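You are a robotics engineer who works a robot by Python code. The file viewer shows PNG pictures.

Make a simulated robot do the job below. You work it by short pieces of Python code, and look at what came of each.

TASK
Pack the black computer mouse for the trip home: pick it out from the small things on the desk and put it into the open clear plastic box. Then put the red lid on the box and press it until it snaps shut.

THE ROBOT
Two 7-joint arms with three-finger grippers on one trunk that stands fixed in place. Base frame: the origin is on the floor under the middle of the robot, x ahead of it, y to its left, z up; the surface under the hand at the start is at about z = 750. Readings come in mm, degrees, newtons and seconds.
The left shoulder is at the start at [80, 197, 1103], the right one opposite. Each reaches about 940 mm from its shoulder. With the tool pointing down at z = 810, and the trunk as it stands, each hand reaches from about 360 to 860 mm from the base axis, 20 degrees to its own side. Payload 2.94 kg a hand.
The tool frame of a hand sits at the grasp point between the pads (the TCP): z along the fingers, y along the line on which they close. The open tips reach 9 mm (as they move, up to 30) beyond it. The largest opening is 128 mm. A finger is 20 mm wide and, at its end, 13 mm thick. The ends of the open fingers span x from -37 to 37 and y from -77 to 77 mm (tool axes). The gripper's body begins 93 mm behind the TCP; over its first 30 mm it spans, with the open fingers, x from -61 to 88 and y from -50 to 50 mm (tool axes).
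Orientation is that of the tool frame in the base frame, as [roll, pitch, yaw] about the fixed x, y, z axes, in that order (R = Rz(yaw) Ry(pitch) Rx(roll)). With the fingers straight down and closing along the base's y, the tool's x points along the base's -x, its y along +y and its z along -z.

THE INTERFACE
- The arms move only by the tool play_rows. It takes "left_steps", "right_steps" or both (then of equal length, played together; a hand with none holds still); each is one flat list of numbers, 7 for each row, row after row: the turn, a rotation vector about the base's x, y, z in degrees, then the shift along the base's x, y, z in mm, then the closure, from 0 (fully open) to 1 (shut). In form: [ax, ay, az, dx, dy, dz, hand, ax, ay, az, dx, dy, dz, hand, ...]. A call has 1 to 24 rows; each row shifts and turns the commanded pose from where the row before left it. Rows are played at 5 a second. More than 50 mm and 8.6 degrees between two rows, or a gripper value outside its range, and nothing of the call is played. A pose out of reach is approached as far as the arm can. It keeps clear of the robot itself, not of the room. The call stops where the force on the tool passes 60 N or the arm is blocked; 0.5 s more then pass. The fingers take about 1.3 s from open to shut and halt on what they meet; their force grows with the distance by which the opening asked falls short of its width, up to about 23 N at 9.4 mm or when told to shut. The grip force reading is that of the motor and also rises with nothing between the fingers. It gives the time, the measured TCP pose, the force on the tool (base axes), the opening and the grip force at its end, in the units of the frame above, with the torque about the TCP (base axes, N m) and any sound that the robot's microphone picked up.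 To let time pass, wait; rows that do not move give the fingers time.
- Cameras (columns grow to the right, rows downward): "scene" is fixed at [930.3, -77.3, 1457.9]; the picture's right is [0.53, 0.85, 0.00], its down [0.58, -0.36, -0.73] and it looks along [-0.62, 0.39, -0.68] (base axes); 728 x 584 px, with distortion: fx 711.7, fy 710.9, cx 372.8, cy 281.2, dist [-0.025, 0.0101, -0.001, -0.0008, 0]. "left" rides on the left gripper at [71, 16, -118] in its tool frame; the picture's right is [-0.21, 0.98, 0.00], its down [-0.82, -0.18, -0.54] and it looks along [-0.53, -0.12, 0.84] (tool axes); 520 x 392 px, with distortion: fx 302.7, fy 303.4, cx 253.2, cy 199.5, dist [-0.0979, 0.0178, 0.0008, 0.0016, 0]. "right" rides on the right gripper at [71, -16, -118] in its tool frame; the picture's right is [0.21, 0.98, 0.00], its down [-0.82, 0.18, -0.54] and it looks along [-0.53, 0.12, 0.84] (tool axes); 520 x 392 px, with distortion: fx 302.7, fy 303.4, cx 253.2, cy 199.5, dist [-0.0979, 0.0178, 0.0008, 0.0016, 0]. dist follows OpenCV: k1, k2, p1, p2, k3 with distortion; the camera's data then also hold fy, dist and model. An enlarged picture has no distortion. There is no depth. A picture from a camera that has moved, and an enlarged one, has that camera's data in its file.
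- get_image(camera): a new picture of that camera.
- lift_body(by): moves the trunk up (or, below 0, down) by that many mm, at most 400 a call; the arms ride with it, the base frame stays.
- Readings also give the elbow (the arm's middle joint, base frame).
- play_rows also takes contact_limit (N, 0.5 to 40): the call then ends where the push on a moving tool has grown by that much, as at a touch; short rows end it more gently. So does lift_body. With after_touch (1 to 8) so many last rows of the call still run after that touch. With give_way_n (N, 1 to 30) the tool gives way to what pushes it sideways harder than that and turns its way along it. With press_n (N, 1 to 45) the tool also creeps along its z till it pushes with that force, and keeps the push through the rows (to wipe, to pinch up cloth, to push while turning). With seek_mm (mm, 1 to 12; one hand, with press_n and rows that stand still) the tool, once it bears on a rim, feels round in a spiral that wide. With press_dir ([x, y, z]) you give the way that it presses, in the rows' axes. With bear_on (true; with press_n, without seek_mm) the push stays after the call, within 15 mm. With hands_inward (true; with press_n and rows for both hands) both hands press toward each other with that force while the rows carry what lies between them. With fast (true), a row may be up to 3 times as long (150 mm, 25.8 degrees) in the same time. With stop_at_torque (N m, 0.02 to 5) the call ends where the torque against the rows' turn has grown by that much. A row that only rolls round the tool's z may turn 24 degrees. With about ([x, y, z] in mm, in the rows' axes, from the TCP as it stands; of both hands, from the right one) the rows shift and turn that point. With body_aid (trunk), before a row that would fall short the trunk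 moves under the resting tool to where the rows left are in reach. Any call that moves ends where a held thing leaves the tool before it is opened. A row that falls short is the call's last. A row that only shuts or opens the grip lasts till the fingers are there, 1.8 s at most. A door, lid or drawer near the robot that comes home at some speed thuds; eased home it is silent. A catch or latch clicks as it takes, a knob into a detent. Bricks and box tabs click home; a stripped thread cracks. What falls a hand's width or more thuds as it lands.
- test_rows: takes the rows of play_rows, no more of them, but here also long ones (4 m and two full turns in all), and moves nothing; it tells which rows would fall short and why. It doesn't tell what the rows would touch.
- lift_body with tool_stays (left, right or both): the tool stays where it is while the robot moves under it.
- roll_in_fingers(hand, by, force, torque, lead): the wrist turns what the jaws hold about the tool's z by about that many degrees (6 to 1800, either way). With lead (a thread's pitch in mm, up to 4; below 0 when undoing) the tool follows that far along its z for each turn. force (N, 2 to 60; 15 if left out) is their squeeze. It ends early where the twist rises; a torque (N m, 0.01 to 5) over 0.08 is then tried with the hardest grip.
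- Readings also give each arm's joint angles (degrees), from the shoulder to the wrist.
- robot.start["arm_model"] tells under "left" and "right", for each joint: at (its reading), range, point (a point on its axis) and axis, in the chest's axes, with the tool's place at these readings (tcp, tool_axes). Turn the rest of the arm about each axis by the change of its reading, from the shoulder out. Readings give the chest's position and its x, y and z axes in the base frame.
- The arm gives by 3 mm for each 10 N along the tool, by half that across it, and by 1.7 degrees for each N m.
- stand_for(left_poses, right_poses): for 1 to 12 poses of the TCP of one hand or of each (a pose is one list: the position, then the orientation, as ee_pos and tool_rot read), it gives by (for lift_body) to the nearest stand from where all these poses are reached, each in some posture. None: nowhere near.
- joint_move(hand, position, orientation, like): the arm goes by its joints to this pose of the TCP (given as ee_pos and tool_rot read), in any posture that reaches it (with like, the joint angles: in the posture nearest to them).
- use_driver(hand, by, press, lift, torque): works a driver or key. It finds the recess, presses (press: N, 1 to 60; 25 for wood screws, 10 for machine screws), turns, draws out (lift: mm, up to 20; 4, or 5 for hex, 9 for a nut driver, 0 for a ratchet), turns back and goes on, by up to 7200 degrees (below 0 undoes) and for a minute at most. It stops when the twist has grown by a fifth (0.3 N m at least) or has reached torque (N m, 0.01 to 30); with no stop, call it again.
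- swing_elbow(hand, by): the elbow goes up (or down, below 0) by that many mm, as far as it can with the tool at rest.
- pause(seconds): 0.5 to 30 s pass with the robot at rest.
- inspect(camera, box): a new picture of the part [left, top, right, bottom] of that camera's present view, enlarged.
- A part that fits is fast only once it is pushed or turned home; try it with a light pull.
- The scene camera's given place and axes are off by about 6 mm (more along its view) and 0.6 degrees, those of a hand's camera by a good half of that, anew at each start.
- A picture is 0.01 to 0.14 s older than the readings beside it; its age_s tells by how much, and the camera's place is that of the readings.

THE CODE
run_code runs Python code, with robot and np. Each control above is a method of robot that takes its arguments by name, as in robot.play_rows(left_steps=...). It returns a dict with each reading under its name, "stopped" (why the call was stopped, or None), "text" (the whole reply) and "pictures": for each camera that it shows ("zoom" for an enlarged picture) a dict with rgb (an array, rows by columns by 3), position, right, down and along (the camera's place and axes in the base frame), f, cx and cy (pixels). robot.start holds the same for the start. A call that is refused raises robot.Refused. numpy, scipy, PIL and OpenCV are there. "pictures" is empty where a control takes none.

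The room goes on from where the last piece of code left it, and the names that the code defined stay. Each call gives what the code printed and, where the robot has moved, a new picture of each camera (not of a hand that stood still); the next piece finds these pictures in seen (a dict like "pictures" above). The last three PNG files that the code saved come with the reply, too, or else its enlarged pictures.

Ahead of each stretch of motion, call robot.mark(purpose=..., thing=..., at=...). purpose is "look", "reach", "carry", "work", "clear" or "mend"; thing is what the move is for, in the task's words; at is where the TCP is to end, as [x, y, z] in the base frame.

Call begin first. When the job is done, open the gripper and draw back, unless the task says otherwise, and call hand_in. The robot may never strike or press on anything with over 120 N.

Request:
begin()

```text
The code runs in /workdir/runs/start0.
time: 0.0
left_ee_pos: [348.5, 341.8, 1121.6]
left_tool_rot: [180.0, 0.1, 180.0]
left_ft_force: [-0.4, -0.1, -0.7]
left_moment: [0.02, 0.03, 0.01]
left_gripper_width: 128.1
left_finger_force: 0.1
left_joint angles: [-38.0, 101.6, 112.3, 121.2, -55.7, 115.2, -132.0]
left_elbow: [129.8, 544.1, 1202.0]
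right_ee_pos: [631.8, 21.8, 1043.6]
right_tool_rot: [179.9, 0.0, 180.0]
right_ft_force: [1.0, 0.1, 0.0]
right_moment: [-0.02, 0.02, -0.01]
right_gripper_width: 128.0
right_finger_force: 0.1
right_joint angles: [127.0, 43.3, -59.0, 79.8, -85.7, 109.7, -113.4]
right_elbow: [478.3, -252.3, 1166.4]
trunk travel left (down, up): [-305.0, 242.0]
chest position: [72.8, -0.1, 1102.4]
chest axes: [[0.8263, 0.0003, -0.5633], [-0.0004, 1.0, 0.0], [0.5633, 0.0002, 0.8263]]
at 0 s; pictures: scene, right, left
```

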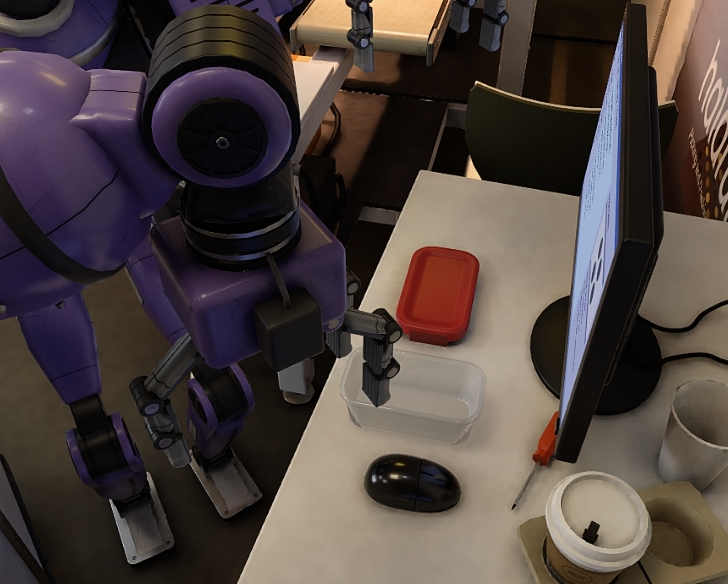

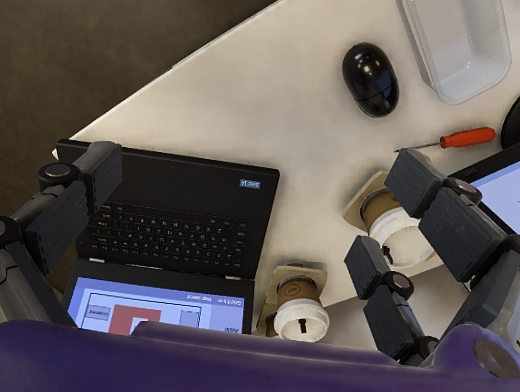

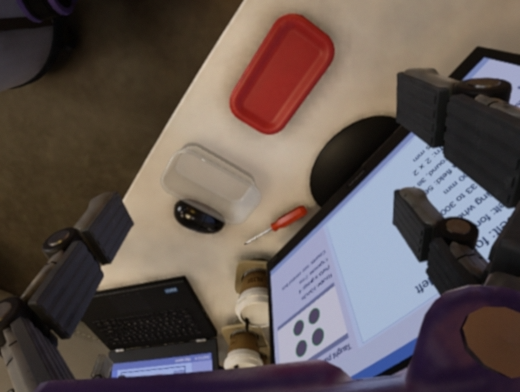

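```python
print(robot.start.keys())
for k,v in robot.start['pictures'].items():
    print(k,{a:b for a,b in v.items() if a!='rgb'})
print(robot.start['arm_model'])
z1=robot.inspect(camera='scene',box=[320,220,520,380])
z2=robot.inspect(camera='scene',box=[320,330,520,530])
print(z1['text'])
print({a:b for a,b in z1['pictures']['zoom'].items() if a!='rgb'}, z1['pictures']['zoom']['rgb'].shape)
```

```text
dict_keys(['stopped', 'text', 'time', 'left_ee_pos', 'left_tool_rot', 'left_ft_force', 'left_moment', 'left_gripper_width', 'left_finger_force', 'left_joint angles', 'left_elbow', 'right_ee_pos', 'right_tool_rot', 'right_ft_force', 'right_moment', 'right_gripper_width', 'right_finger_force', 'right_joint angles', 'right_elbow', 'trunk travel left (down, up)', 'chest position', 'chest axes', 'pictures', 'arm_model'])
scene {'position': array([ 930.3,  -77.3, 1457.9]), 'right': array([0.5305, 0.8477, 0.    ]), 'down': array([ 0.5793, -0.3625, -0.7301]), 'along': array([-0.6189,  0.3873, -0.6834]), 'f': 711.7, 'cx': 372.8, 'cy': 281.2, 'fy': 710.9, 'dist': array([-0.025 ,  0.0101, -0.001 , -0.0008,  0.    ]), 'model': 'radial', 'age_s': 0.033}
right {'position': array([ 561.4,    6.4, 1162.9]), 'right': array([-0.2143,  0.9768, -0.0017]), 'down': array([0.8205, 0.181 , 0.5424]), 'along': array([ 0.5301,  0.1149, -0.8401]), 'f': 302.7, 'cx': 253.2, 'cy': 199.5, 'fy': 303.4, 'dist': array([-0.0979,  0.0178,  0.0008,  0.0016,  0.    ]), 'model': 'radial', 'age_s': 0.033}
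left {'position': array([ 278.8,  358.1, 1239.9]), 'right': array([ 2.155e-01,  9.765e-01, -1.000e-04]), 'down': array([ 0.8219, -0.1812,  0.5401]), 'along': array([ 0.5274, -0.1165, -0.8417]), 'f': 302.7, 'cx': 253.2, 'cy': 199.5, 'fy': 303.4, 'dist': array([-0.0979,  0.0178,  0.0008,  0.0016,  0.    ]), 'model': 'radial', 'age_s': 0.032}
{'left': {'at': [-37.99, 101.57, 112.27, 121.23, -55.67, 115.16, -131.97], 'range': [[-66.0, 170.0], [-23.0, 147.0], [-147.0, 147.0], [2.0, 144.0], [-164.0, 164.0], [-115.0, 115.0], [-172.0, 172.0]], 'point': [[20.0, 125.6, 0.0], [6.7, 197.2, 4.4], [0.2, 303.5, 28.4], [-6.8, 545.4, 114.1], [23.9, 495.9, 209.7], [83.5, 342.1, 367.8], [114.4, 342.1, 322.4]], 'axis': [[0.0, -0.9553, -0.2955], [0.7881, 0.1819, -0.588], [0.0602, -0.9735, -0.2204], [0.9615, 0.1159, -0.2492], [-0.2605, 0.6731, -0.6921], [0.6145, 0.6685, 0.4189], [-0.5632, 0.0, 0.8263]], 'slides': [False, False, False, False, False, False, False], 'tcp': [217.5, 342.1, 171.2], 'tool_axes': [[-0.8263, 0.0003, -0.5632], [0.0002, 1.0, 0.0001], [0.5632, 0.0, -0.8263]]}, 'right': {'at': [126.95, 43.3, -59.03, 79.83, -85.69, 109.73, -113.42], 'range': [[-66.0, 170.0], [-23.0, 147.0], [-147.0, 147.0], [2.0, 144.0], [-164.0, 164.0], [-115.0, 115.0], [-172.0, 172.0]], 'point': [[20.0, -125.6, 0.0], [37.2, -188.4, 33.0], [115.6, -216.9, 103.5], [298.2, -254.5, 280.0], [333.1, -174.7, 350.4], [360.3, 22.5, 462.4], [391.3, 22.6, 417.0]], 'axis': [[0.0, -0.9553, 0.2955], [0.6011, -0.2362, -0.7635], [0.7176, -0.2609, 0.6457], [-0.6964, -0.2793, 0.6611], [0.119, 0.8635, 0.4901], [-0.758, 0.3979, -0.5168], [0.5634, 0.0003, -0.8262]], 'slides': [False, False, False, False, False, False, False], 'tcp': [494.4, 22.6, 265.8], 'tool_axes': [[-0.8262, 0.0004, -0.5634], [0.0002, 1.0, 0.0005], [0.5634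, 0.0003, -0.8262]]}}
3.62 times; it has an f, cx and cy of its own
{'position': array([ 930.3,  -77.3, 1457.9]), 'right': array([0.5305, 0.8477, 0.    ]), 'down': array([ 0.5793, -0.3625, -0.7301]), 'along': array([-0.6189,  0.3873, -0.6834]), 'f': 2577.0, 'cx': 192.3, 'cy': 222.1, 'age_s': 0.033} (581, 728, 3)
at 0 s; pictures: 002_zoom.png, 003_zoom.png
```

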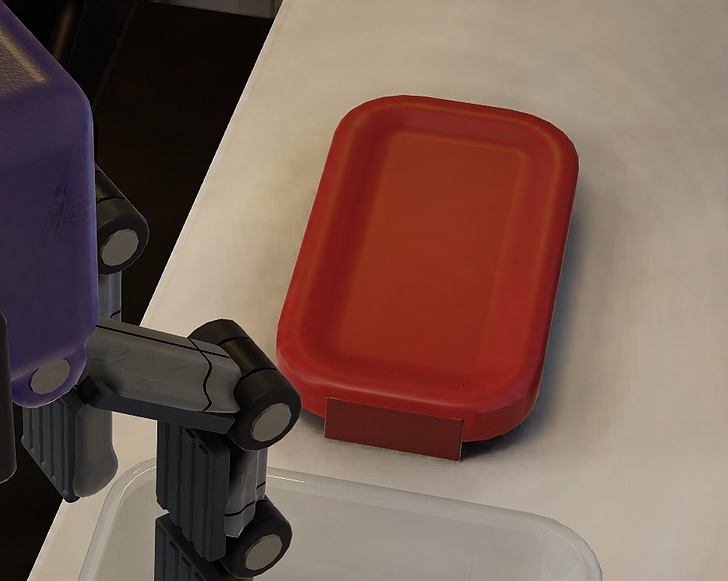

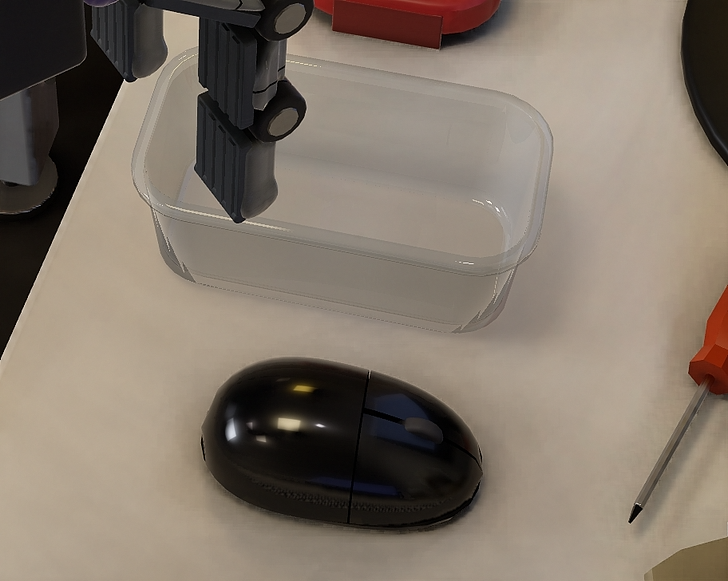

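```python
z3=robot.inspect(camera='left',box=[210,0,360,150])
z4=robot.inspect(camera='left',box=[145,125,285,255])
z5=robot.inspect(camera='right',box=[320,0,520,160])
for z in (z3,z4,z5): print({a:b for a,b in z['pictures']['zoom'].items() if a!='rgb'}, z['pictures']['zoom']['rgb'].shape)
```

```text
{'position': array([ 278.8,  358.1, 1239.9]), 'right': array([ 2.155e-01,  9.765e-01, -1.000e-04]), 'down': array([ 0.8219, -0.1812,  0.5401]), 'along': array([ 0.5274, -0.1165, -0.8417]), 'f': 736.6, 'cx': 178.3, 'cy': 512.2, 'age_s': 0.032} (392, 520, 3)
{'position': array([ 278.8,  358.1, 1239.9]), 'right': array([ 2.155e-01,  9.765e-01, -1.000e-04]), 'down': array([ 0.8219, -0.1812,  0.5401]), 'along': array([ 0.5274, -0.1165, -0.8417]), 'f': 896.7, 'cx': 376.2, 'cy': 224.8, 'age_s': 0.032} (392, 520, 3)
{'position': array([ 561.4,    6.4, 1162.9]), 'right': array([-0.2143,  0.9768, -0.0017]), 'down': array([0.8205, 0.181 , 0.5424]), 'along': array([ 0.5301,  0.1149, -0.8401]), 'f': 647.1, 'cx': -119.9, 'cy': 476.2, 'age_s': 0.033} (392, 520, 3)
at 0 s; pictures: 004_zoom.png, 005_zoom.png, 006_zoom.png
```

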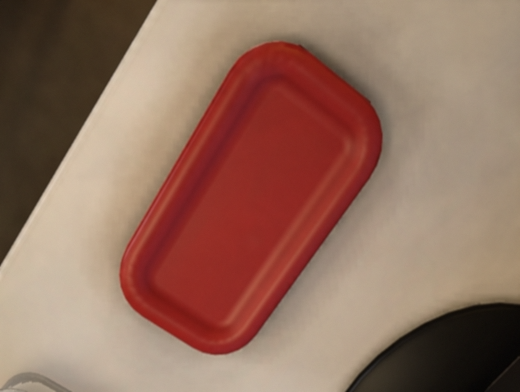

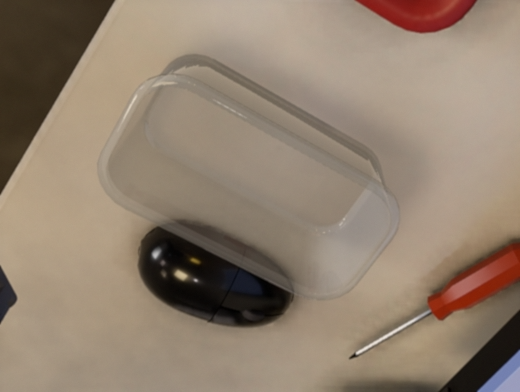

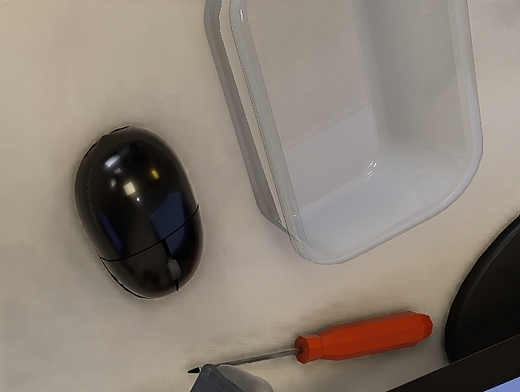

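```python
import cv2
from PIL import Image, ImageDraw
from scipy.spatial.transform import Rotation as Rot
from scipy.optimize import least_squares
def ray(c,u,v):
    if 'dist' in c:
        K=np.array([[c['f'],0,c['cx']],[0,c['fy'],c['cy']],[0,0,1]])
        x,y=cv2.undistortPoints(np.array([[[u,v]]],float),K,np.array(c['dist']))[0,0]
    else:
        x=(u-c['cx'])/c['f'];y=(v-c['cy'])/c['f']
    d=np.array(c['along'])+x*np.array(c['right'])+y*np.array(c['down'])
    return np.array(c['position']),d/np.linalg.norm(d)
def onz(c,u,v,z):
    p,d=ray(c,u,v);return p+d*(z-p[2])/d[2]
def proj(c,P):
    P=np.atleast_2d(np.array(P,float))-c['position']
    X=np.stack([P@c['right'],P@c['down'],P@c['along']],1)
    if 'dist' in c:
        K=np.array([[c['f'],0,c['cx']],[0,c['fy'],c['cy']],[0,0,1]])
        return cv2.projectPoints(X,np.zeros(3),np.zeros(3),K,np.array(c['dist']))[0][:,0]
    return np.stack([c['cx']+c['f']*X[:,0]/X[:,2],c['cy']+c['f']*X[:,1]/X[:,2]],1)
def tri(*obs):
    A=np.zeros((3,3));b=np.zeros(3);rs=[]
    for c,u,v in obs:
        p,d=ray(c,u,v);M=np.eye(3)-np.outer(d,d);A+=M;b+=M@p;rs.append((p,M))
    X=np.linalg.solve(A,b)
    return X,[round(float(np.linalg.norm(M@(X-p))),1) for p,M in rs]
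Z=lambda z:z['pictures']['zoom']
c1,c2,c3,c4,c5=map(Z,(z1,z2,z3,z4,z5))
S=robot.start['pictures']
np.set_printoptions(precision=1,suppress=True)
print('tip',tri((c2,630,521),(c4,350,358),(c5,189,372)))
print(tri((c2,630,521),(c4,350,358)),tri((c4,350,358),(c5,189,372)),tri((c2,630,521),(c5,189,372)))
for c,u,v in ((c2,630,521),(c4,350,358),(c5,189,372)):print(onz(c,u,v,752))
print('wheel',tri((c2,423,429),(c5,173,268)))
print('desk edge')
for c,pts in ((S['scene'],[(421,171),(240,580)]),(S['left'],[(243,0),(125,197)]),(S['right'],[(276,0),(75,135)])):
    print([onz(c,*p,750) for p in pts])
print('lid')
for p in [(283,42),(382,130),(225,354),(120,275)]: print(onz(c3,*p,765))
print('box')
for p in [(160,75),(398,205),(325,299),(98,170)]: print(onz(c4,*p,805))
print('mouse',onz(c2,340,445,770),onz(c5,140,212,770),onz(c4,215,275,770))
print('monitor')
```

```text
tip (array([685.4, 249.3, 761.8]), [4.7, 2.2, 5.6])
(array([682.1, 251.6, 763.5]), [1.3, 1.3]) (array([690.7, 248.8, 753.9]), [1.2, 1.2]) (array([686.5, 244.9, 770.2]), [4.3, 4.3])
[678.6 258.3 752. ]
[690.9 247.9 752. ]
[692.3 250.8 752. ]
wheel (array([623.7, 195.8, 787.6]), [4.6, 4.6])
desk edge
[array([ 95. , 544.7, 750. ]), array([592.5, -23.7, 750. ])]
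[array([260.3, 347.2, 750. ]), array([526.1,  47.3, 750. ])]
[array([544.,  29., 750.]), array([ 767.8, -219.8,  750. ])]
lid
[292.2 413.3 765. ]
[346.8 462.9 765. ]
[459.6 350.3 765. ]
[393.7 294.8 765. ]
box
[436.6 208.  805. ]
[540.9 312.9 805. ]
[597.  255.9 805. ]
[482.8 155.  805. ]
mouse [603.2 177.6 770. ] [601.7 166.7 770. ] [588.4 183.1 770. ]
monitor
at 0 s; pictures: none, as the robot has not moved
```

```python
def show(c,name,scale=1,polys=(),grid=0,gamma=None):
    a=c['rgb']
    if gamma: a=(255*(a/255.)**gamma).astype(np.uint8)
    im=Image.fromarray(a); im=im.resize((int(im.width*scale),int(im.height*scale)),Image.BICUBIC)
    d=ImageDraw.Draw(im)
    if grid:
        for u in range(0,a.shape[1],grid):
            d.line([((u+.5)*scale,0),((u+.5)*scale,6)],fill='yellow'); d.text(((u+.5)*scale+2,6),str(u),fill='yellow')
        for v in range(0,a.shape[0],grid):
            d.line([(0,(v+.5)*scale),(6,(v+.5)*scale)],fill='yellow'); d.text((8,(v+.5)*scale-4),str(v),fill='yellow')
        for u in range(0,a.shape[1],grid):
            for v in range(0,a.shape[0],grid):
                x,y=(u+.5)*scale,(v+.5)*scale
                d.line([(x-2,y),(x+2,y)],fill='yellow');d.line([(x,y-2),(x,y+2)],fill='yellow')
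    for P,col in polys:
        uv=(proj(c,P)+.5)*scale
        for x,y in uv: d.ellipse([x-.8,y-.8,x+.8,y+.8],fill=col)
    im.save(name)
b_s=Z(robot.inspect(camera='scene',box=[335,335,495,460]))
b_l=Z(robot.inspect(camera='left',box=[155,135,270,240]))
b_r=Z(robot.inspect(camera='right',box=[390,0,520,110]))
show(b_s,'a.png',1.5,grid=50);show(b_l,'b.png',2,grid=50);show(b_r,'c.png',2,grid=50)
print('mon bottom near',tri((S['scene'],556,457),(S['left'],270,260)))
```

```text
mon bottom near (array([681.2, 302.4, 821. ]), [0.7, 0.7])
at 0 s; pictures: a.png, b.png, c.png
```

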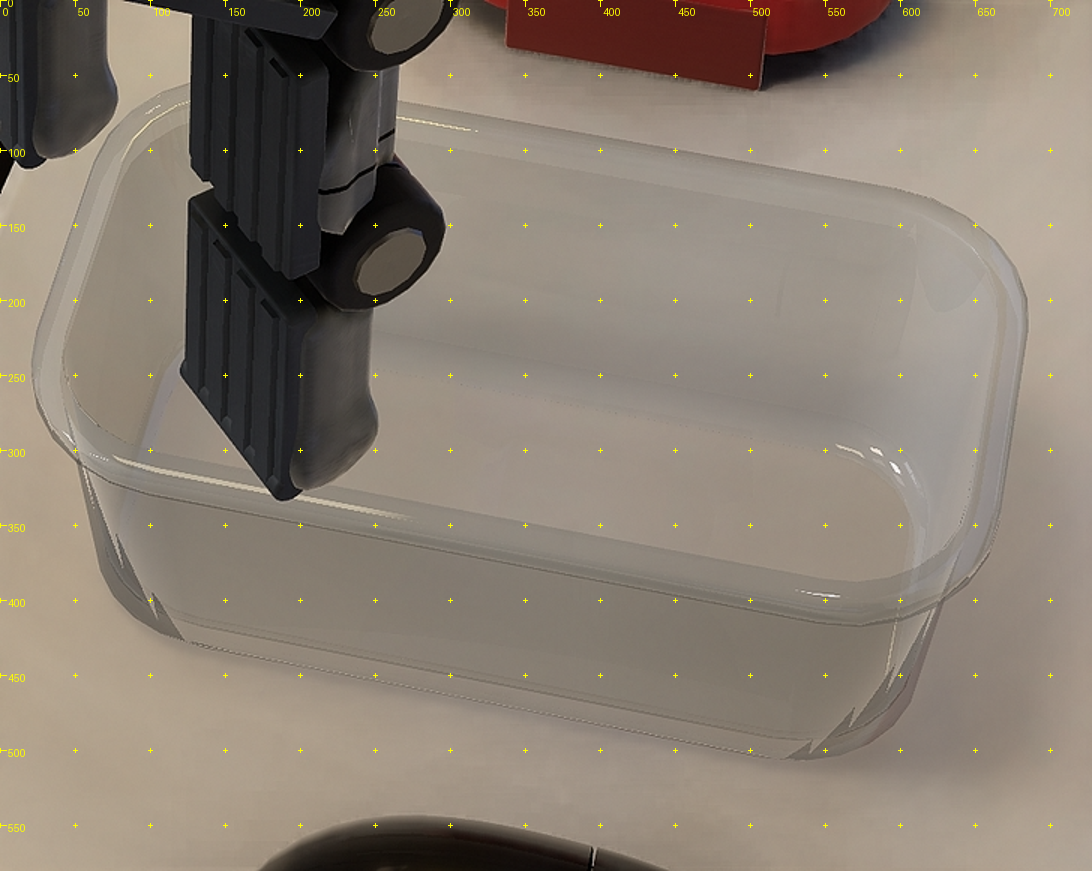

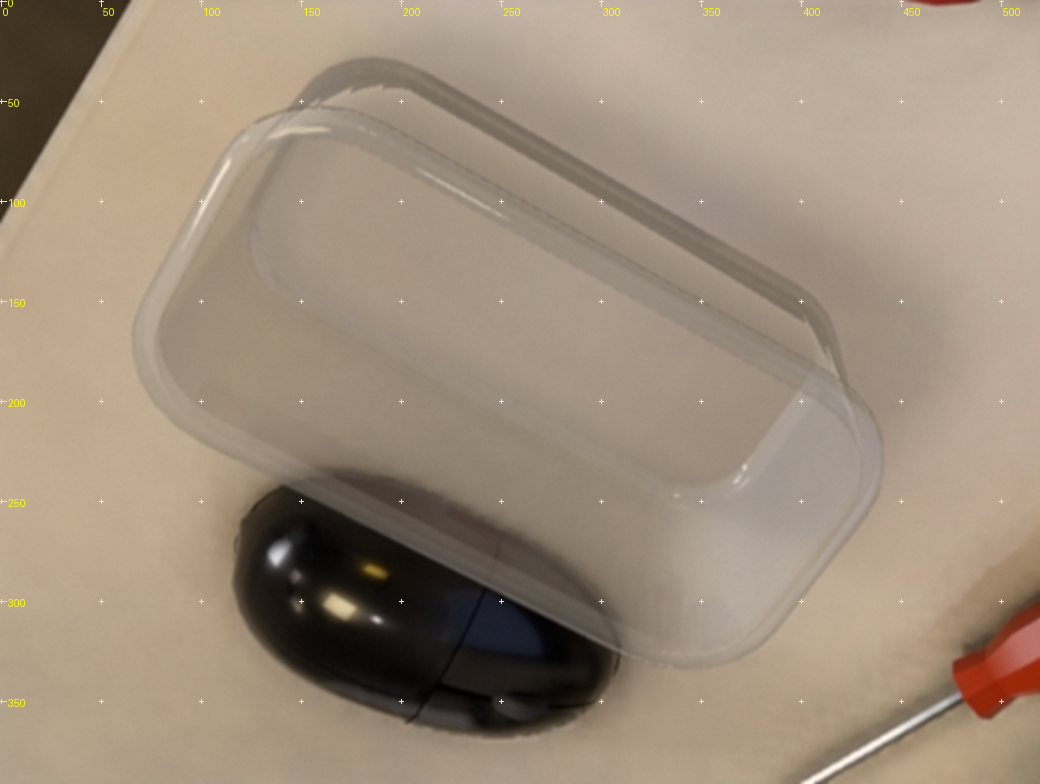

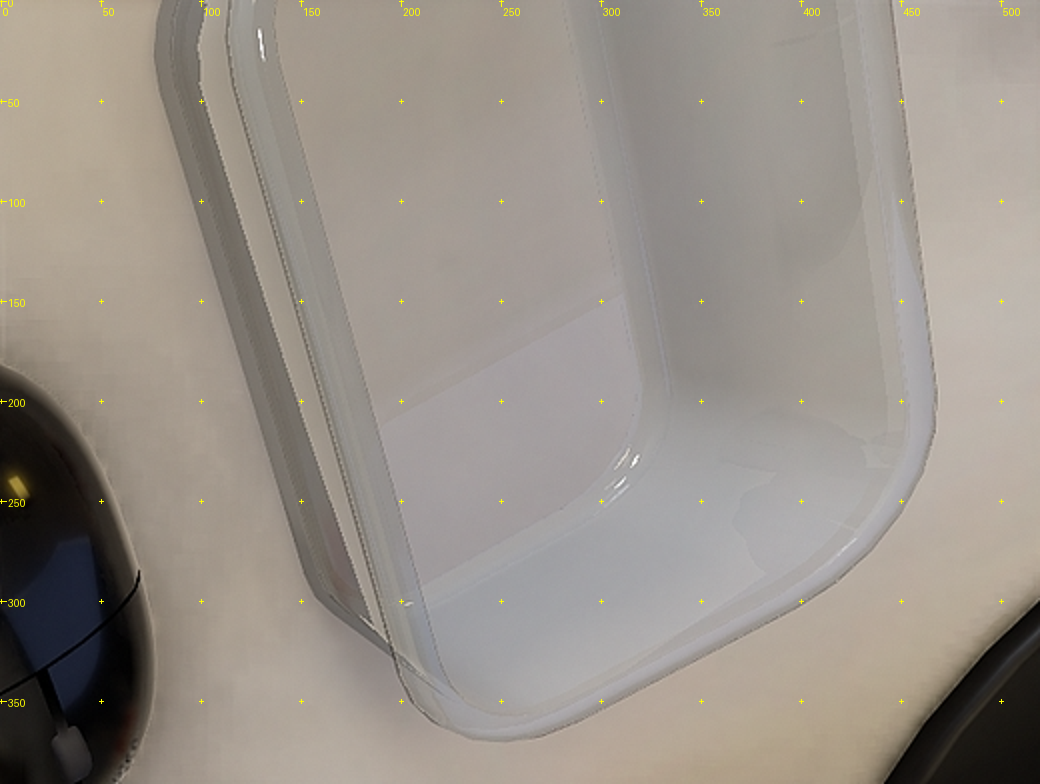

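```python
def rr(cx,cy,z,yaw,L,W,r,n=16,m=20):
    pts=[];cs=[(L/2-r,W/2-r),(-L/2+r,W/2-r),(-L/2+r,-W/2+r),(L/2-r,-W/2+r)]
    for i,(a,b) in enumerate(cs):
        t=np.radians(np.linspace(90*i,90*i+90,n));arc=np.stack([a+r*np.cos(t),b+r*np.sin(t)],1);pts.append(arc)
        a2,b2=cs[(i+1)%4];e=np.array([a2+r*np.cos(t[-1]),b2+r*np.sin(t[-1])])
        pts.append(np.linspace(arc[-1],e,m)[1:-1])
    p=np.vstack(pts);c,s=np.cos(np.radians(yaw)),np.sin(np.radians(yaw))
    return np.stack([cx+c*p[:,0]-s*p[:,1],cy+s*p[:,0]+c*p[:,1],np.full(len(p),z)],1)
def sdf(P,cx,cy,yaw,L,W,r):
    c,s=np.cos(np.radians(yaw)),np.sin(np.radians(yaw));x=P[:,0]-cx;y=P[:,1]-cy
    q=np.stack([abs(c*x+s*y)-L/2+r,abs(-s*x+c*y)-W/2+r],1)
    return np.linalg.norm(np.maximum(q,0),axis=1)+np.minimum(q.max(1),0)-r
def D(pts,sc): return (np.array(pts,float)+.5)/sc-.5
ps=D([(32,370),(45,310),(75,215),(105,140),(140,105),(180,88),(400,98),(600,135),(880,185),(960,212),(1010,262),(1028,320),(1015,430),(998,530),(975,575),(940,602),(860,625),(600,579),(300,522),(130,488),(60,445)],1.5)
pl=D([(132,335),(145,290),(190,205),(232,138),(270,113),(320,104),(380,120),(520,200),(700,296),(840,380),(872,415),(884,460),(872,510),(820,580),(770,638),(735,660),(690,669),(640,660),(480,587),(290,485),(190,437),(150,395)],2)
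pr=D([(226,40),(235,100),(290,300),(345,490),(398,680),(420,718),(460,737),(510,742),(560,730),(680,668),(820,595),(880,545),(922,480),(937,410),(920,250),(893,20)],2)
def fit1(c,pts,z,x0):
    P=np.array([onz(c,u,v,z) for u,v in pts]);r=least_squares(lambda x:sdf(P,*x),x0);return r.x,np.std(r.fun).round(2)
for z in (800,805,810,815):
    print(z,[fit1(c,p,z,[515,232,43,170,95,25]) for c,p in ((b_s,ps),(b_l,pl),(b_r,pr))])
m_s=Z(robot.inspect(camera='scene',box=[352,435,474,532]))
m_r=Z(robot.inspect(camera='right',box=[315,35,430,122]))
l_s=Z(robot.inspect(camera='scene',box=[370,240,510,352]))
show(m_s,'a.png',1.5,grid=50,gamma=.6);show(m_r,'b.png',2,grid=50,gamma=.6);show(l_s,'c.png',1.5,grid=50,gamma=.8)
```

```text
800 [(array([508. , 242.8,  44.6, 166.7,  95.3,  27.9]), np.float64(0.22)), (array([519.7, 231.9,  44.4, 168.6,  95.3,  29.1]), np.float64(0.42)), (array([-2990.8, -3239.2,    44.7, 10047.4,    93.2,    26.7]), np.float64(0.37))]
805 [(array([511.2, 240.3,  44.6, 165.4,  94.6,  27.7]), np.float64(0.22)), (array([517. , 233.3,  44.4, 166.6,  94.2,  28.8]), np.float64(0.41)), (array([-1464.8, -1734.4,    44.7,  5755.3,    91.9,    26.3]), np.float64(0.37))]
810 [(array([514.4, 237.9,  44.6, 164.1,  93.9,  27.5]), np.float64(0.22)), (array([514.2, 234.7,  44.4, 164.7,  93.1,  28.5]), np.float64(0.41)), (array([-1210.9, -1487.1,    44.7,  5040.4,    90.6,    25.9]), np.float64(0.36))]
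815 [(array([517.6, 235.5,  44.6, 162.9,  93.2,  27.3]), np.float64(0.22)), (array([511.5, 236.2,  44.4, 162.8,  92. ,  28.1]), np.float64(0.4)), (array([525. , 225.2,  44.9, 157.8,  89.4,  25.7]), np.float64(0.29))]
at 0 s; pictures: a.png, b.png, c.png
```

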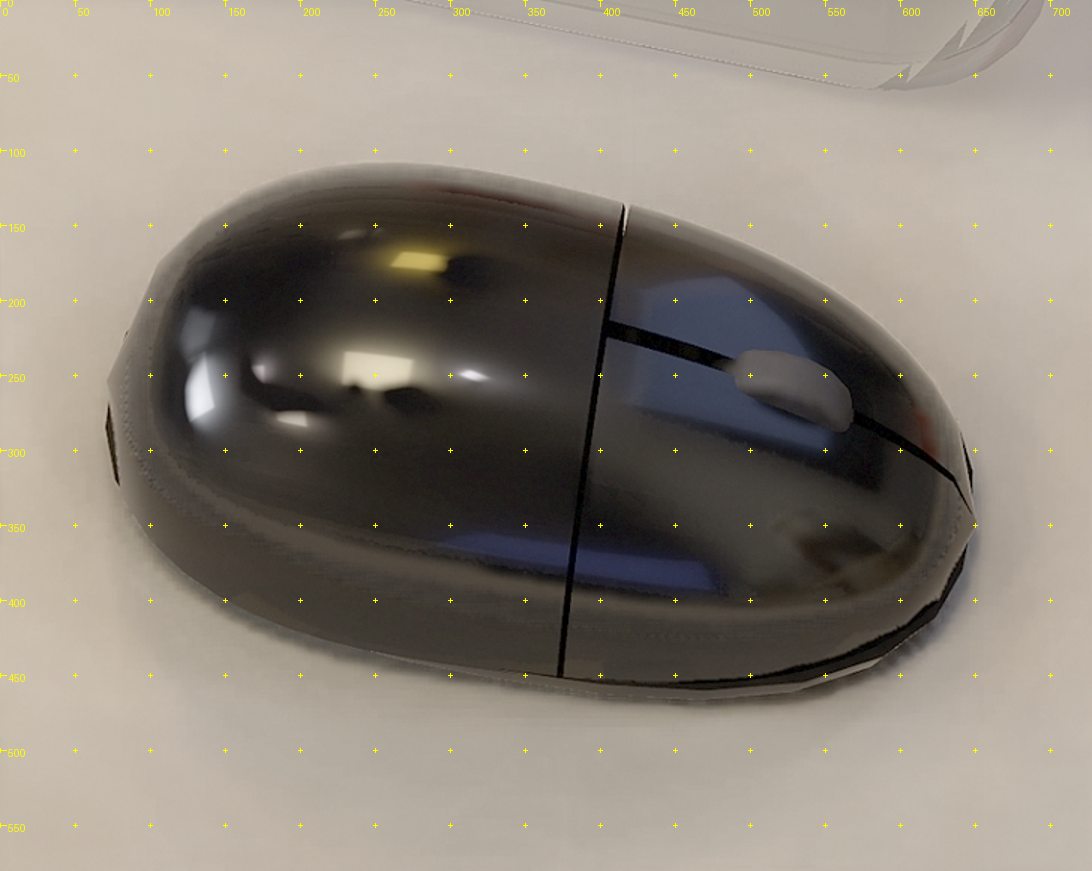

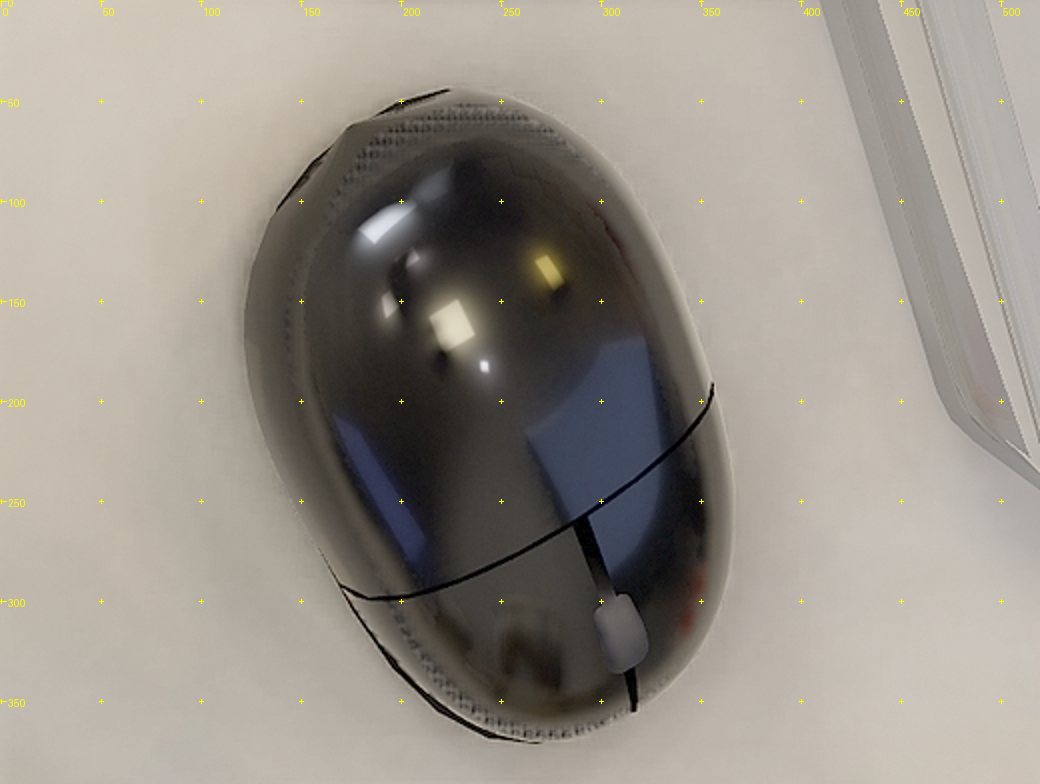

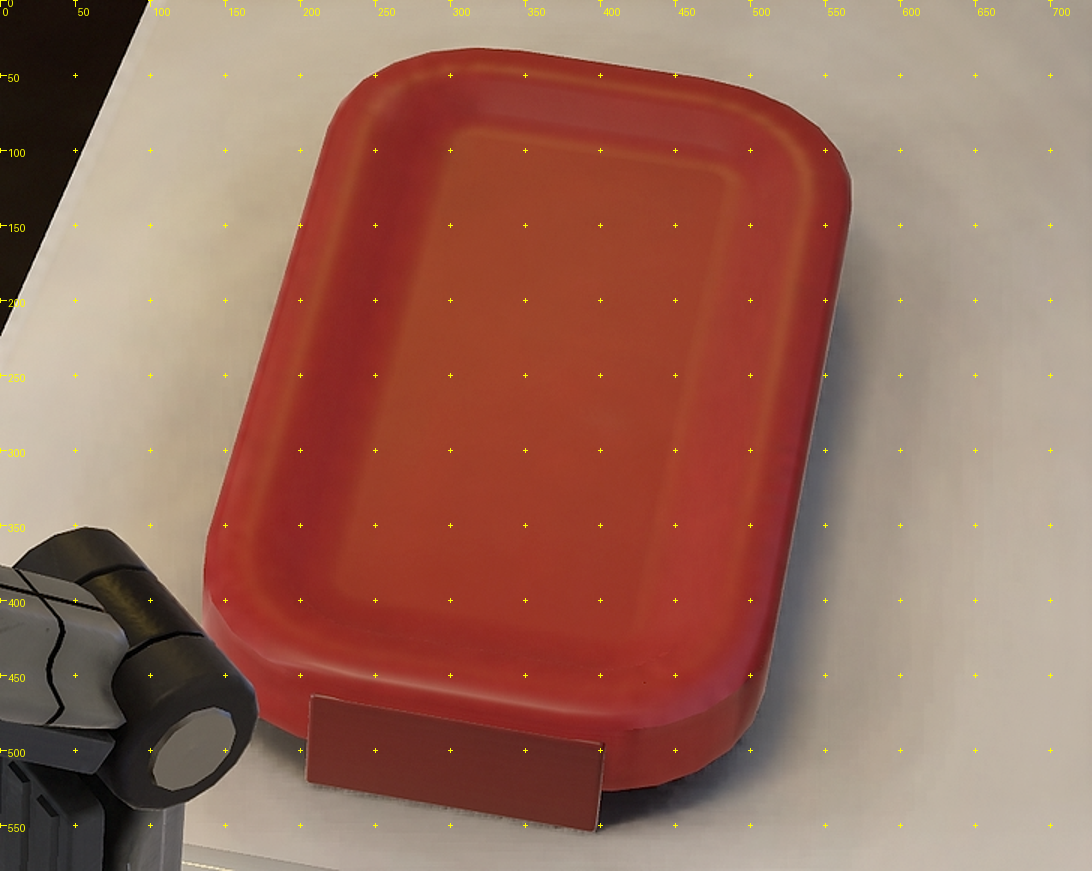

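```python
d=lambda u,v,s:((u+.5)/s-.5,(v+.5)/s-.5)
print('T',tri((m_s,*d(606,327,1.5)),(m_r,*d(580,522,2)),(b_l,*d(432,690,2))))
for z in (783,788,793):
    print(z,onz(m_s,*d(606,327,1.5),z),onz(m_r,*d(580,522,2),z),onz(b_l,*d(432,690,2),z))
for z in (755,760):
  print(z,'seam bottom',onz(m_s,*d(560,675,1.5),z),onz(m_r,*d(341,586,2),z))
  print('tail',onz(m_s,*d(108,382,1.5),z),onz(m_r,*d(350,126,2),z),'nose',onz(m_s,*d(975,525,1.5),z))
# seam plane yaw
print('wheel',onz(m_s,*d(795,385,1.5),785),onz(m_r,*d(622,632,2),785))
# lid
ls=D([(204,580),(208,535),(270,330),(330,125),(355,88),(400,62),(480,47),(600,62),(740,86),(800,113),(840,152),(852,200),(815,420),(770,660)],1.5)
for z in (762,767,772): print(z,fit1(l_s,np.vstack([ls,D([(300,672),(450,700),(600,722)],1.5)]),z,[372,380,133,170,100,28]))
print('tab',[onz(l_s,*d(*p,1.5),750) for p in [(307,781),(596,831)]],[onz(l_s,*d(*p,1.5),772) for p in [(312,695),(604,743)]])
l_l=Z(robot.inspect(camera='left',box=[205,5,365,140]))
def redmask(c):
    a=c['rgb'].astype(float);return (a[...,0]>1.9*a[...,1])&(a[...,0]>1.9*a[...,2])&(a[...,0]>45)
def contour(m):
    cs,_=cv2.findContours(m.astype(np.uint8),cv2.RETR_EXTERNAL,cv2.CHAIN_APPROX_NONE);return max(cs,key=cv2.contourArea)[:,0].astype(float)
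ct=contour(redmask(l_l))[::5]
for z in (762,767,772): print(z,fit1(l_l,ct,z,[372,380,133,170,100,28]))
print('box bottom',[onz(b_s,*d(*p,1.5),750) for p in [(190,643),(780,757)]],[onz(b_l,*d(*p,2),750) for p in [(420,67),(800,283)]],[onz(b_r,*d(*p,2),750) for p in [(160,90),(310,590)]])
print('monitor',onz(S['left'],480,48,821),onz(S['scene'],570,290,821), [onz(S['scene'],623,238,z) for z in (1100,1130,1150)])
show(l_l,'a.png',2,grid=50,gamma=.7)
```

```text
T (array([606.7, 182.6, 786.4]), [4.8, 5.6, 2.9])
783 [601.7 188.4 783. ] [611.5 180.6 783. ] [605.6 181.5 783. ]
788 [604.1 186.4 788. ] [610.9 178.3 788. ] [602.  183.4 788. ]
793 [606.6 184.5 793. ] [610.2 176.  793. ] [598.4 185.3 793. ]
755 seam bottom [624.4 167.4 755. ] [632.8 160.  755. ]
tail [561.4 142.  755. ] [570.4 135.1 755. ] nose [634.9 222.1 755. ]
760 seam bottom [626.6 165.7 760. ] [631.9 158.1 760. ]
tail [564.  140.5 760. ] [570.2 133.6 760. ] nose [637. 220. 760.]
wheel [621.2 202.3 785. ] [624.8 193.1 785. ]
762 (array([360.4, 391. , 135. , 172.7, 100.8,  30.4]), np.float64(0.45))
767 (array([364.5, 387.7, 135. , 171.5, 100.1,  30.1]), np.float64(0.45))
772 (array([368.6, 384.3, 135. , 170.2,  99.4,  29.9]), np.float64(0.45))
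tab [array([413.5, 303.7, 750. ]), array([449.2, 339.1, 750. ])] [array([413.8, 303.6, 772. ]), array([448.9, 339. , 772. ])]
762 (array([375.1, 378. , 134.8, 175.4, 101.1,  31.7]), np.float64(0.2))
767 (array([374.1, 377.8, 134.8, 173.6, 100. ,  31.4]), np.float64(0.2))
772 (array([373. , 377.5, 134.8, 171.7,  99. ,  31. ]), np.float64(0.2))
box bottom [array([500.6, 177.6, 750. ]), array([574.3, 251.3, 750. ])] [array([452.9, 222.7, 750. ]), array([527.3, 296.7, 750. ])] [array([513.4, 170.3, 750. ]), array([587.7, 244.2, 750. ])]
monitor [373.9 642.9 821. ] [503.3 491.3 821. ] [array([ 668.8,  319.5, 1100. ]), array([ 690.7,  286.3, 1130. ]), array([ 705.3,  264.1, 1150. ])]
at 0 s; pictures: a.png
```

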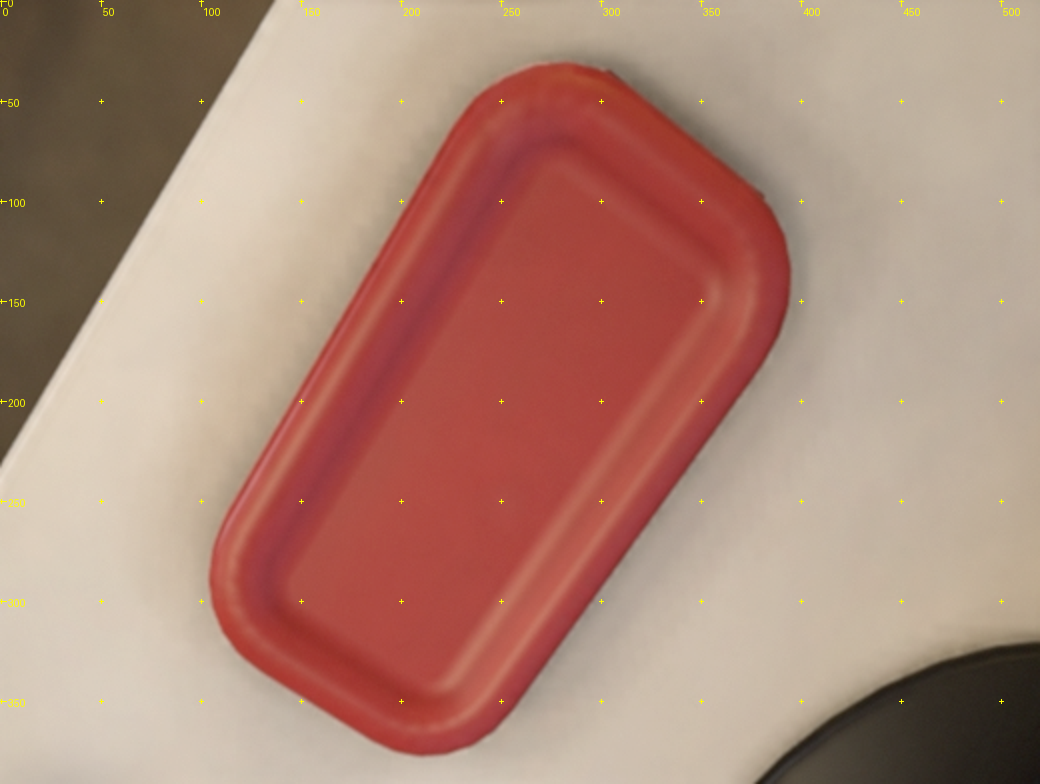

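```python
f_s=Z(robot.inspect(camera='scene',box=[110,250,420,480]))
f_s2=Z(robot.inspect(camera='scene',box=[290,265,430,415]))
f_r=Z(robot.inspect(camera='right',box=[0,0,520,392]))
show(f_s,'a.png',1.5,grid=50,gamma=.6);show(f_s2,'b.png',1.5,grid=50,gamma=.6);show(f_r,'c.png',2,grid=50,gamma=.6)
```

```text
at 0 s; pictures: a.png, b.png, c.png
```

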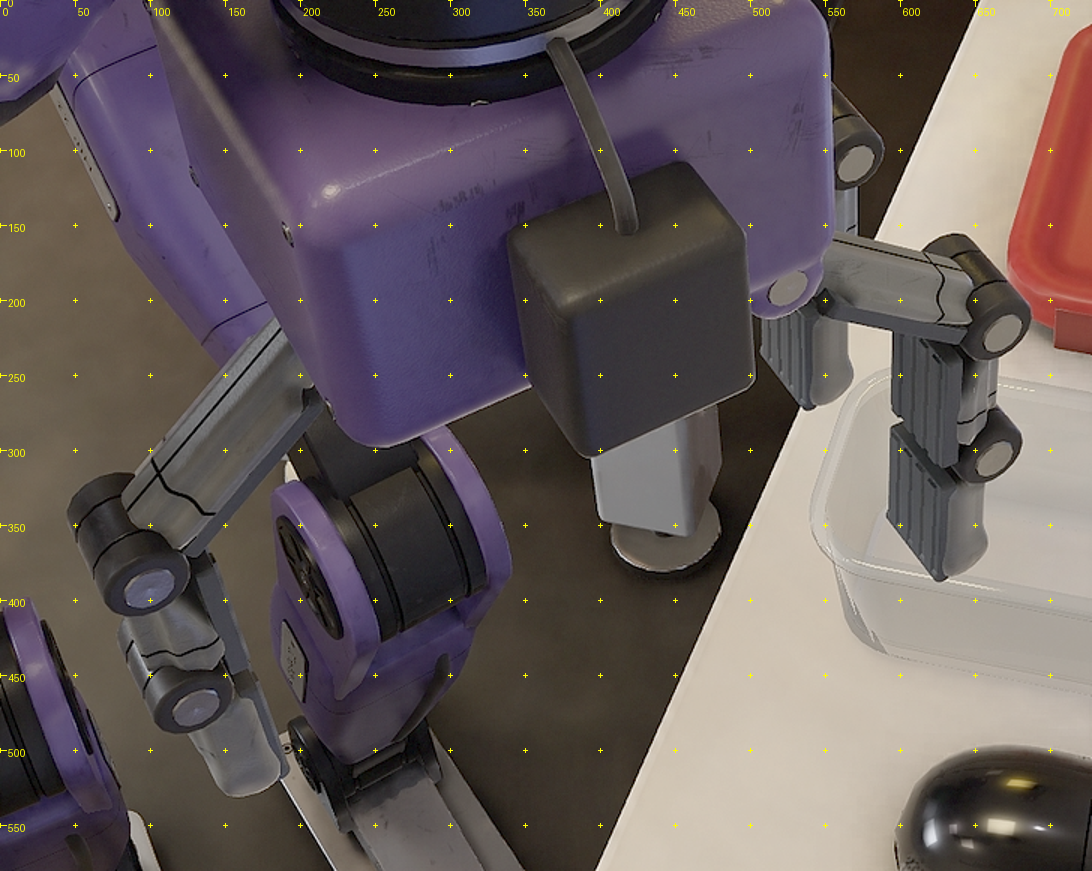

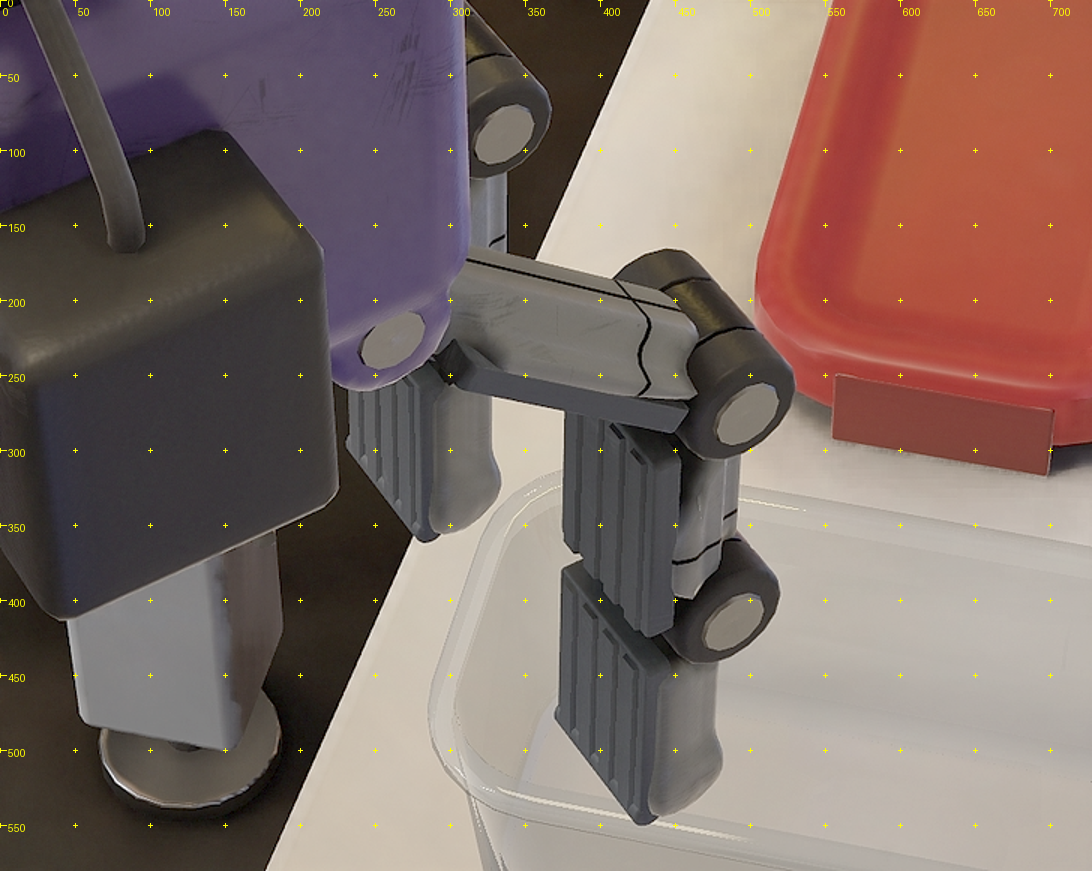

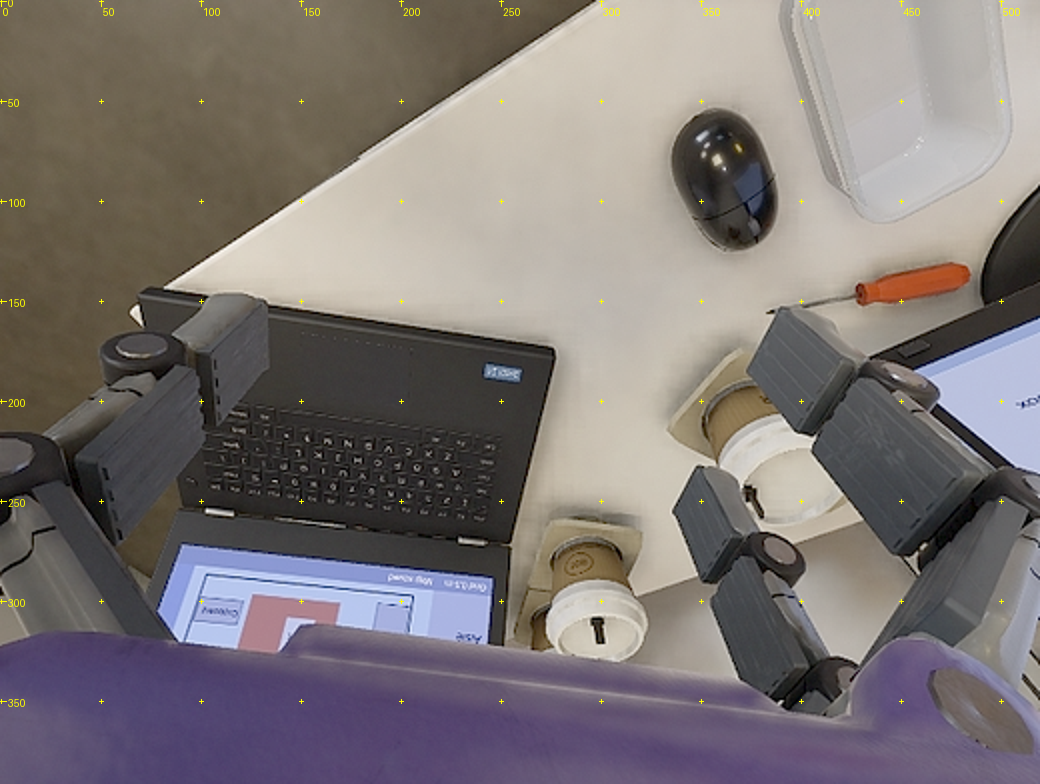

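```python
def onplane(c,u,v,p0,n):
    p,dd=ray(c,u,v);n=np.array(n,float);return p+dd*((np.array(p0)-p)@n)/(dd@n)
tcp=np.array(robot.start['right_ee_pos'])
for nm,p in dict(base=(392,340),mid=(748,413),dist=(735,622),tip=(642,822),tipback=(722,760),knuckleback=(779,595),padtop=(655,668)).items():
    print(nm,onplane(f_s2,*d(*p,1.5),tcp+[37,0,0],[1,0,0])-tcp)
print('pred tip',(proj(f_s2,[tcp+[37,64,-9],tcp+[17,64,-9],tcp+[-17,64,-9],tcp+[-37,64,-9]])+.5)*1.5)
print('pred tip',(proj(f_r,[tcp+[37,64,-9],tcp+[17,64,-9],tcp+[-17,64,-9],tcp+[-37,64,-9],tcp+[-10,-64,-9],tcp+[10,-64,-9]])+.5)*2)
# inner rim
pi_l=D([(158,340),(170,305),(215,215),(240,172),(420,185),(600,288),(800,398),(860,460),(845,515),(770,615),(690,652),(480,560),(300,463),(185,395)],2)
pi_s=D([(62,370),(75,300),(110,200),(150,140),(420,128),(700,183),(880,222),(985,290),(985,400),(962,520),(900,570),(780,578),(500,522),(200,460),(100,432)],1.5)
print(fit1(b_l,pi_l,808,[515,235,44,155,83,22]),fit1(b_s,pi_s,808,[515,235,44,155,83,22]))
# mouse silhouettes
def mouse_ct(c,seed):
    a=c['rgb'].astype(float).mean(2);m=(a<85).astype(np.uint8)
    m=cv2.morphologyEx(m,cv2.MORPH_CLOSE,np.ones((5,5)))
    n,lab=cv2.connectedComponents(m);m=lab==lab[seed[1],seed[0]]
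    return cv2.convexHull(contour(m).astype(np.float32))[:,0]
hs=[(m_s,mouse_ct(m_s,(300,320))),(m_r,mouse_ct(m_r,(220,220)))]
def mouse_pts(x):
    cx,cy,yaw,L,W,H,e1,e2,zc,sk=x[:10]
    th=np.linspace(0,2*np.pi,72,endpoint=False)[:,None];ph=np.linspace(0,np.pi/2,20)[None]
    sp=lambda v,e:np.sign(v)*abs(v)**e
    X=L/2*sp(np.cos(th),e1)*sp(np.cos(ph),e2);Y=W/2*sp(np.sin(th),e1)*sp(np.cos(ph),e2);Zz=750+zc+(H-zc)*sp(np.sin(ph),e2)*(1-sk*X/L*2)
    X=np.c_[X,X[:,:1]];Y=np.c_[Y,Y[:,:1]];Zz=np.c_[Zz,np.full((72,1),751)]
    c,s=np.cos(np.radians(yaw)),np.sin(np.radians(yaw))
    return np.stack([cx+c*X-s*Y,cy+s*X+c*Y,Zz],-1).reshape(-1,3)
an=np.linspace(0,2*np.pi,48,endpoint=False);dirs=np.stack([np.cos(an),np.sin(an)])
def res(x):
    out=[]
    for i,(c,h) in enumerate(hs):
        P=mouse_pts(x)+(np.array([x[10],x[11],0]) if i==0 else 0)
        out.append((proj(c,P)@dirs).max(0)-(h@dirs).max(0))
    return np.concatenate(out)
r=least_squares(res,[605,175,47,108,60,37,.8,.8,5,.1,0,0]);print([round(float(v),2) for v in r.x],np.std(r.fun))
```

```text
base [ 37.   36.7 104.6]
mid [37.  81.7 67.4]
dist [37.  80.7 31. ]
tip [37.  67.7  1. ]
tipback [37.  79.4  5.3]
knuckleback [37. 87. 32.]
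padtop [37.  69.4 29.8]
pred tip [[617.1 884.2]
 [534.1 774.9]
 [401.6 600.4]
 [328.3 503.9]]
pred tip [[679.8 503.6]
 [705.1 455.9]
 [756.5 358.7]
 [793.2 289.4]
 [266.8 285. ]
 [268.5 354.8]]
(array([516.7, 233.9,  44.2, 155.4,  77.5,  21.4]), np.float64(0.44)) (array([512.5, 238.7,  44. , 154.3,  79.6,  23.6]), np.float64(0.56))
[607.16, 176.24, 48.26, 108.44, 61.21, 37.08, 0.84, 0.94, -2.38, 0.37, -9.57, 7.15] 2.043081526378612
at 0 s; pictures: none, as the robot has not moved
```

```python
ax=np.array([np.cos(np.radians(48.2)),np.sin(np.radians(48.2)),0]);nx=np.array([-ax[1],ax[0],0])
mc=np.array([607.2,176.2,750])
for zT in (784,787):
    T=onz(m_r,*d(580,522,2),zT);print('s of seam',(T-mc)@ax)
    for p in [(341,586),(355,594),(368,598),(395,597),(420,592),(480,573),(540,545),(580,522),(640,480),(690,432),(708,405),(713,385)]:
        X=onplane(m_r,*d(*p,2),T,ax)-mc;print(round(X@nx,1),round(X[2],1),end=' | ')
    print()
# centre line from the scene view
mcs=mc+[-9.57,7.15,0]
for p in [(108,382),(606,327),(670,347),(735,367),(853,415),(900,440),(950,478),(968,505),(975,525)]:
    X=onplane(m_s,*d(*p,1.5),mcs,nx)-mcs;print(round(X@ax,1),round(X[2],1),end=' | ')
print()
def rpy(R): return Rot.from_matrix(R).as_euler('xyz',degrees=True)
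def Rm(r): return Rot.from_euler('xyz',r,degrees=True).as_matrix()
R0=np.diag([-1.,1,-1])
Rz=lambda a:Rot.from_euler('z',a,degrees=True).as_matrix()
for yaw in (48,-42,-132):
    t=robot.test_rows(right_steps=[0,0,yaw,-28,155,-180,0, 0,0,0,0,0,-85,0, 0,0,0,0,0,90,0, 0,0,-4,-88,58,0,0, 0,0,0,0,0,-60,0]);print(yaw,t['text'])
for yaw,y2 in ((-45,90),(-45,-90),(135,-90)):
    t=robot.test_rows(left_steps=[0,0,yaw,24,37,-260,0, 0,0,0,0,0,-90,0, 0,0,0,0,0,90,0, 0,0,y2,143,-144,0,0, 0,0,0,0,0,-45,0]);print(yaw,y2,t['text'])
```

```text
s of seam 5.7158470439310864
-29.7 3.2 | -29.1 9.4 | -28.3 13.8 | -25.5 19.6 | -22.6 23.3 | -14.9 29.8 | -6.5 33.2 | -0.5 34.0 | 9.3 32.8 | 19.0 27.8 | 23.9 22.8 | 27.0 17.3 | 
s of seam 4.426655761844738
-30.1 6.5 | -29.5 12.6 | -28.7 17.0 | -25.9 22.7 | -23.0 26.4 | -15.4 32.9 | -7.1 36.2 | -1.1 37.0 | 8.6 35.9 | 18.3 30.8 | 23.1 25.9 | 26.2 20.4 | 
-55.1 4.1 | 6.5 33.6 | 14.4 31.3 | 22.5 29.0 | 37.3 22.4 | 43.3 18.4 | 50.0 11.5 | 52.6 6.0 | 53.9 1.7 | 
48 every row is in reach
-42 every row is in reach
-132 every row is in reach
-45 90 left hand would fall short: row 1, 2, 3, 4 (row 1: joint 6, 7 at its end (1 is at the shoulder); short by 56.0 mm and 10.0 degrees; another posture of the arm reaches the last pose; with body_aid the robot looks for a place from which the rows are in reach)
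-45 -90 left hand would fall short: row 1, 2, 3, 4, 5 (row 1: joint 6, 7 at its end (1 is at the shoulder); short by 56.0 mm and 10.0 degrees; another posture of the arm reaches the last pose; with body_aid the robot looks for a place from which the rows are in reach)
135 -90 every row is in reach
at 0 s; pictures: scene
```

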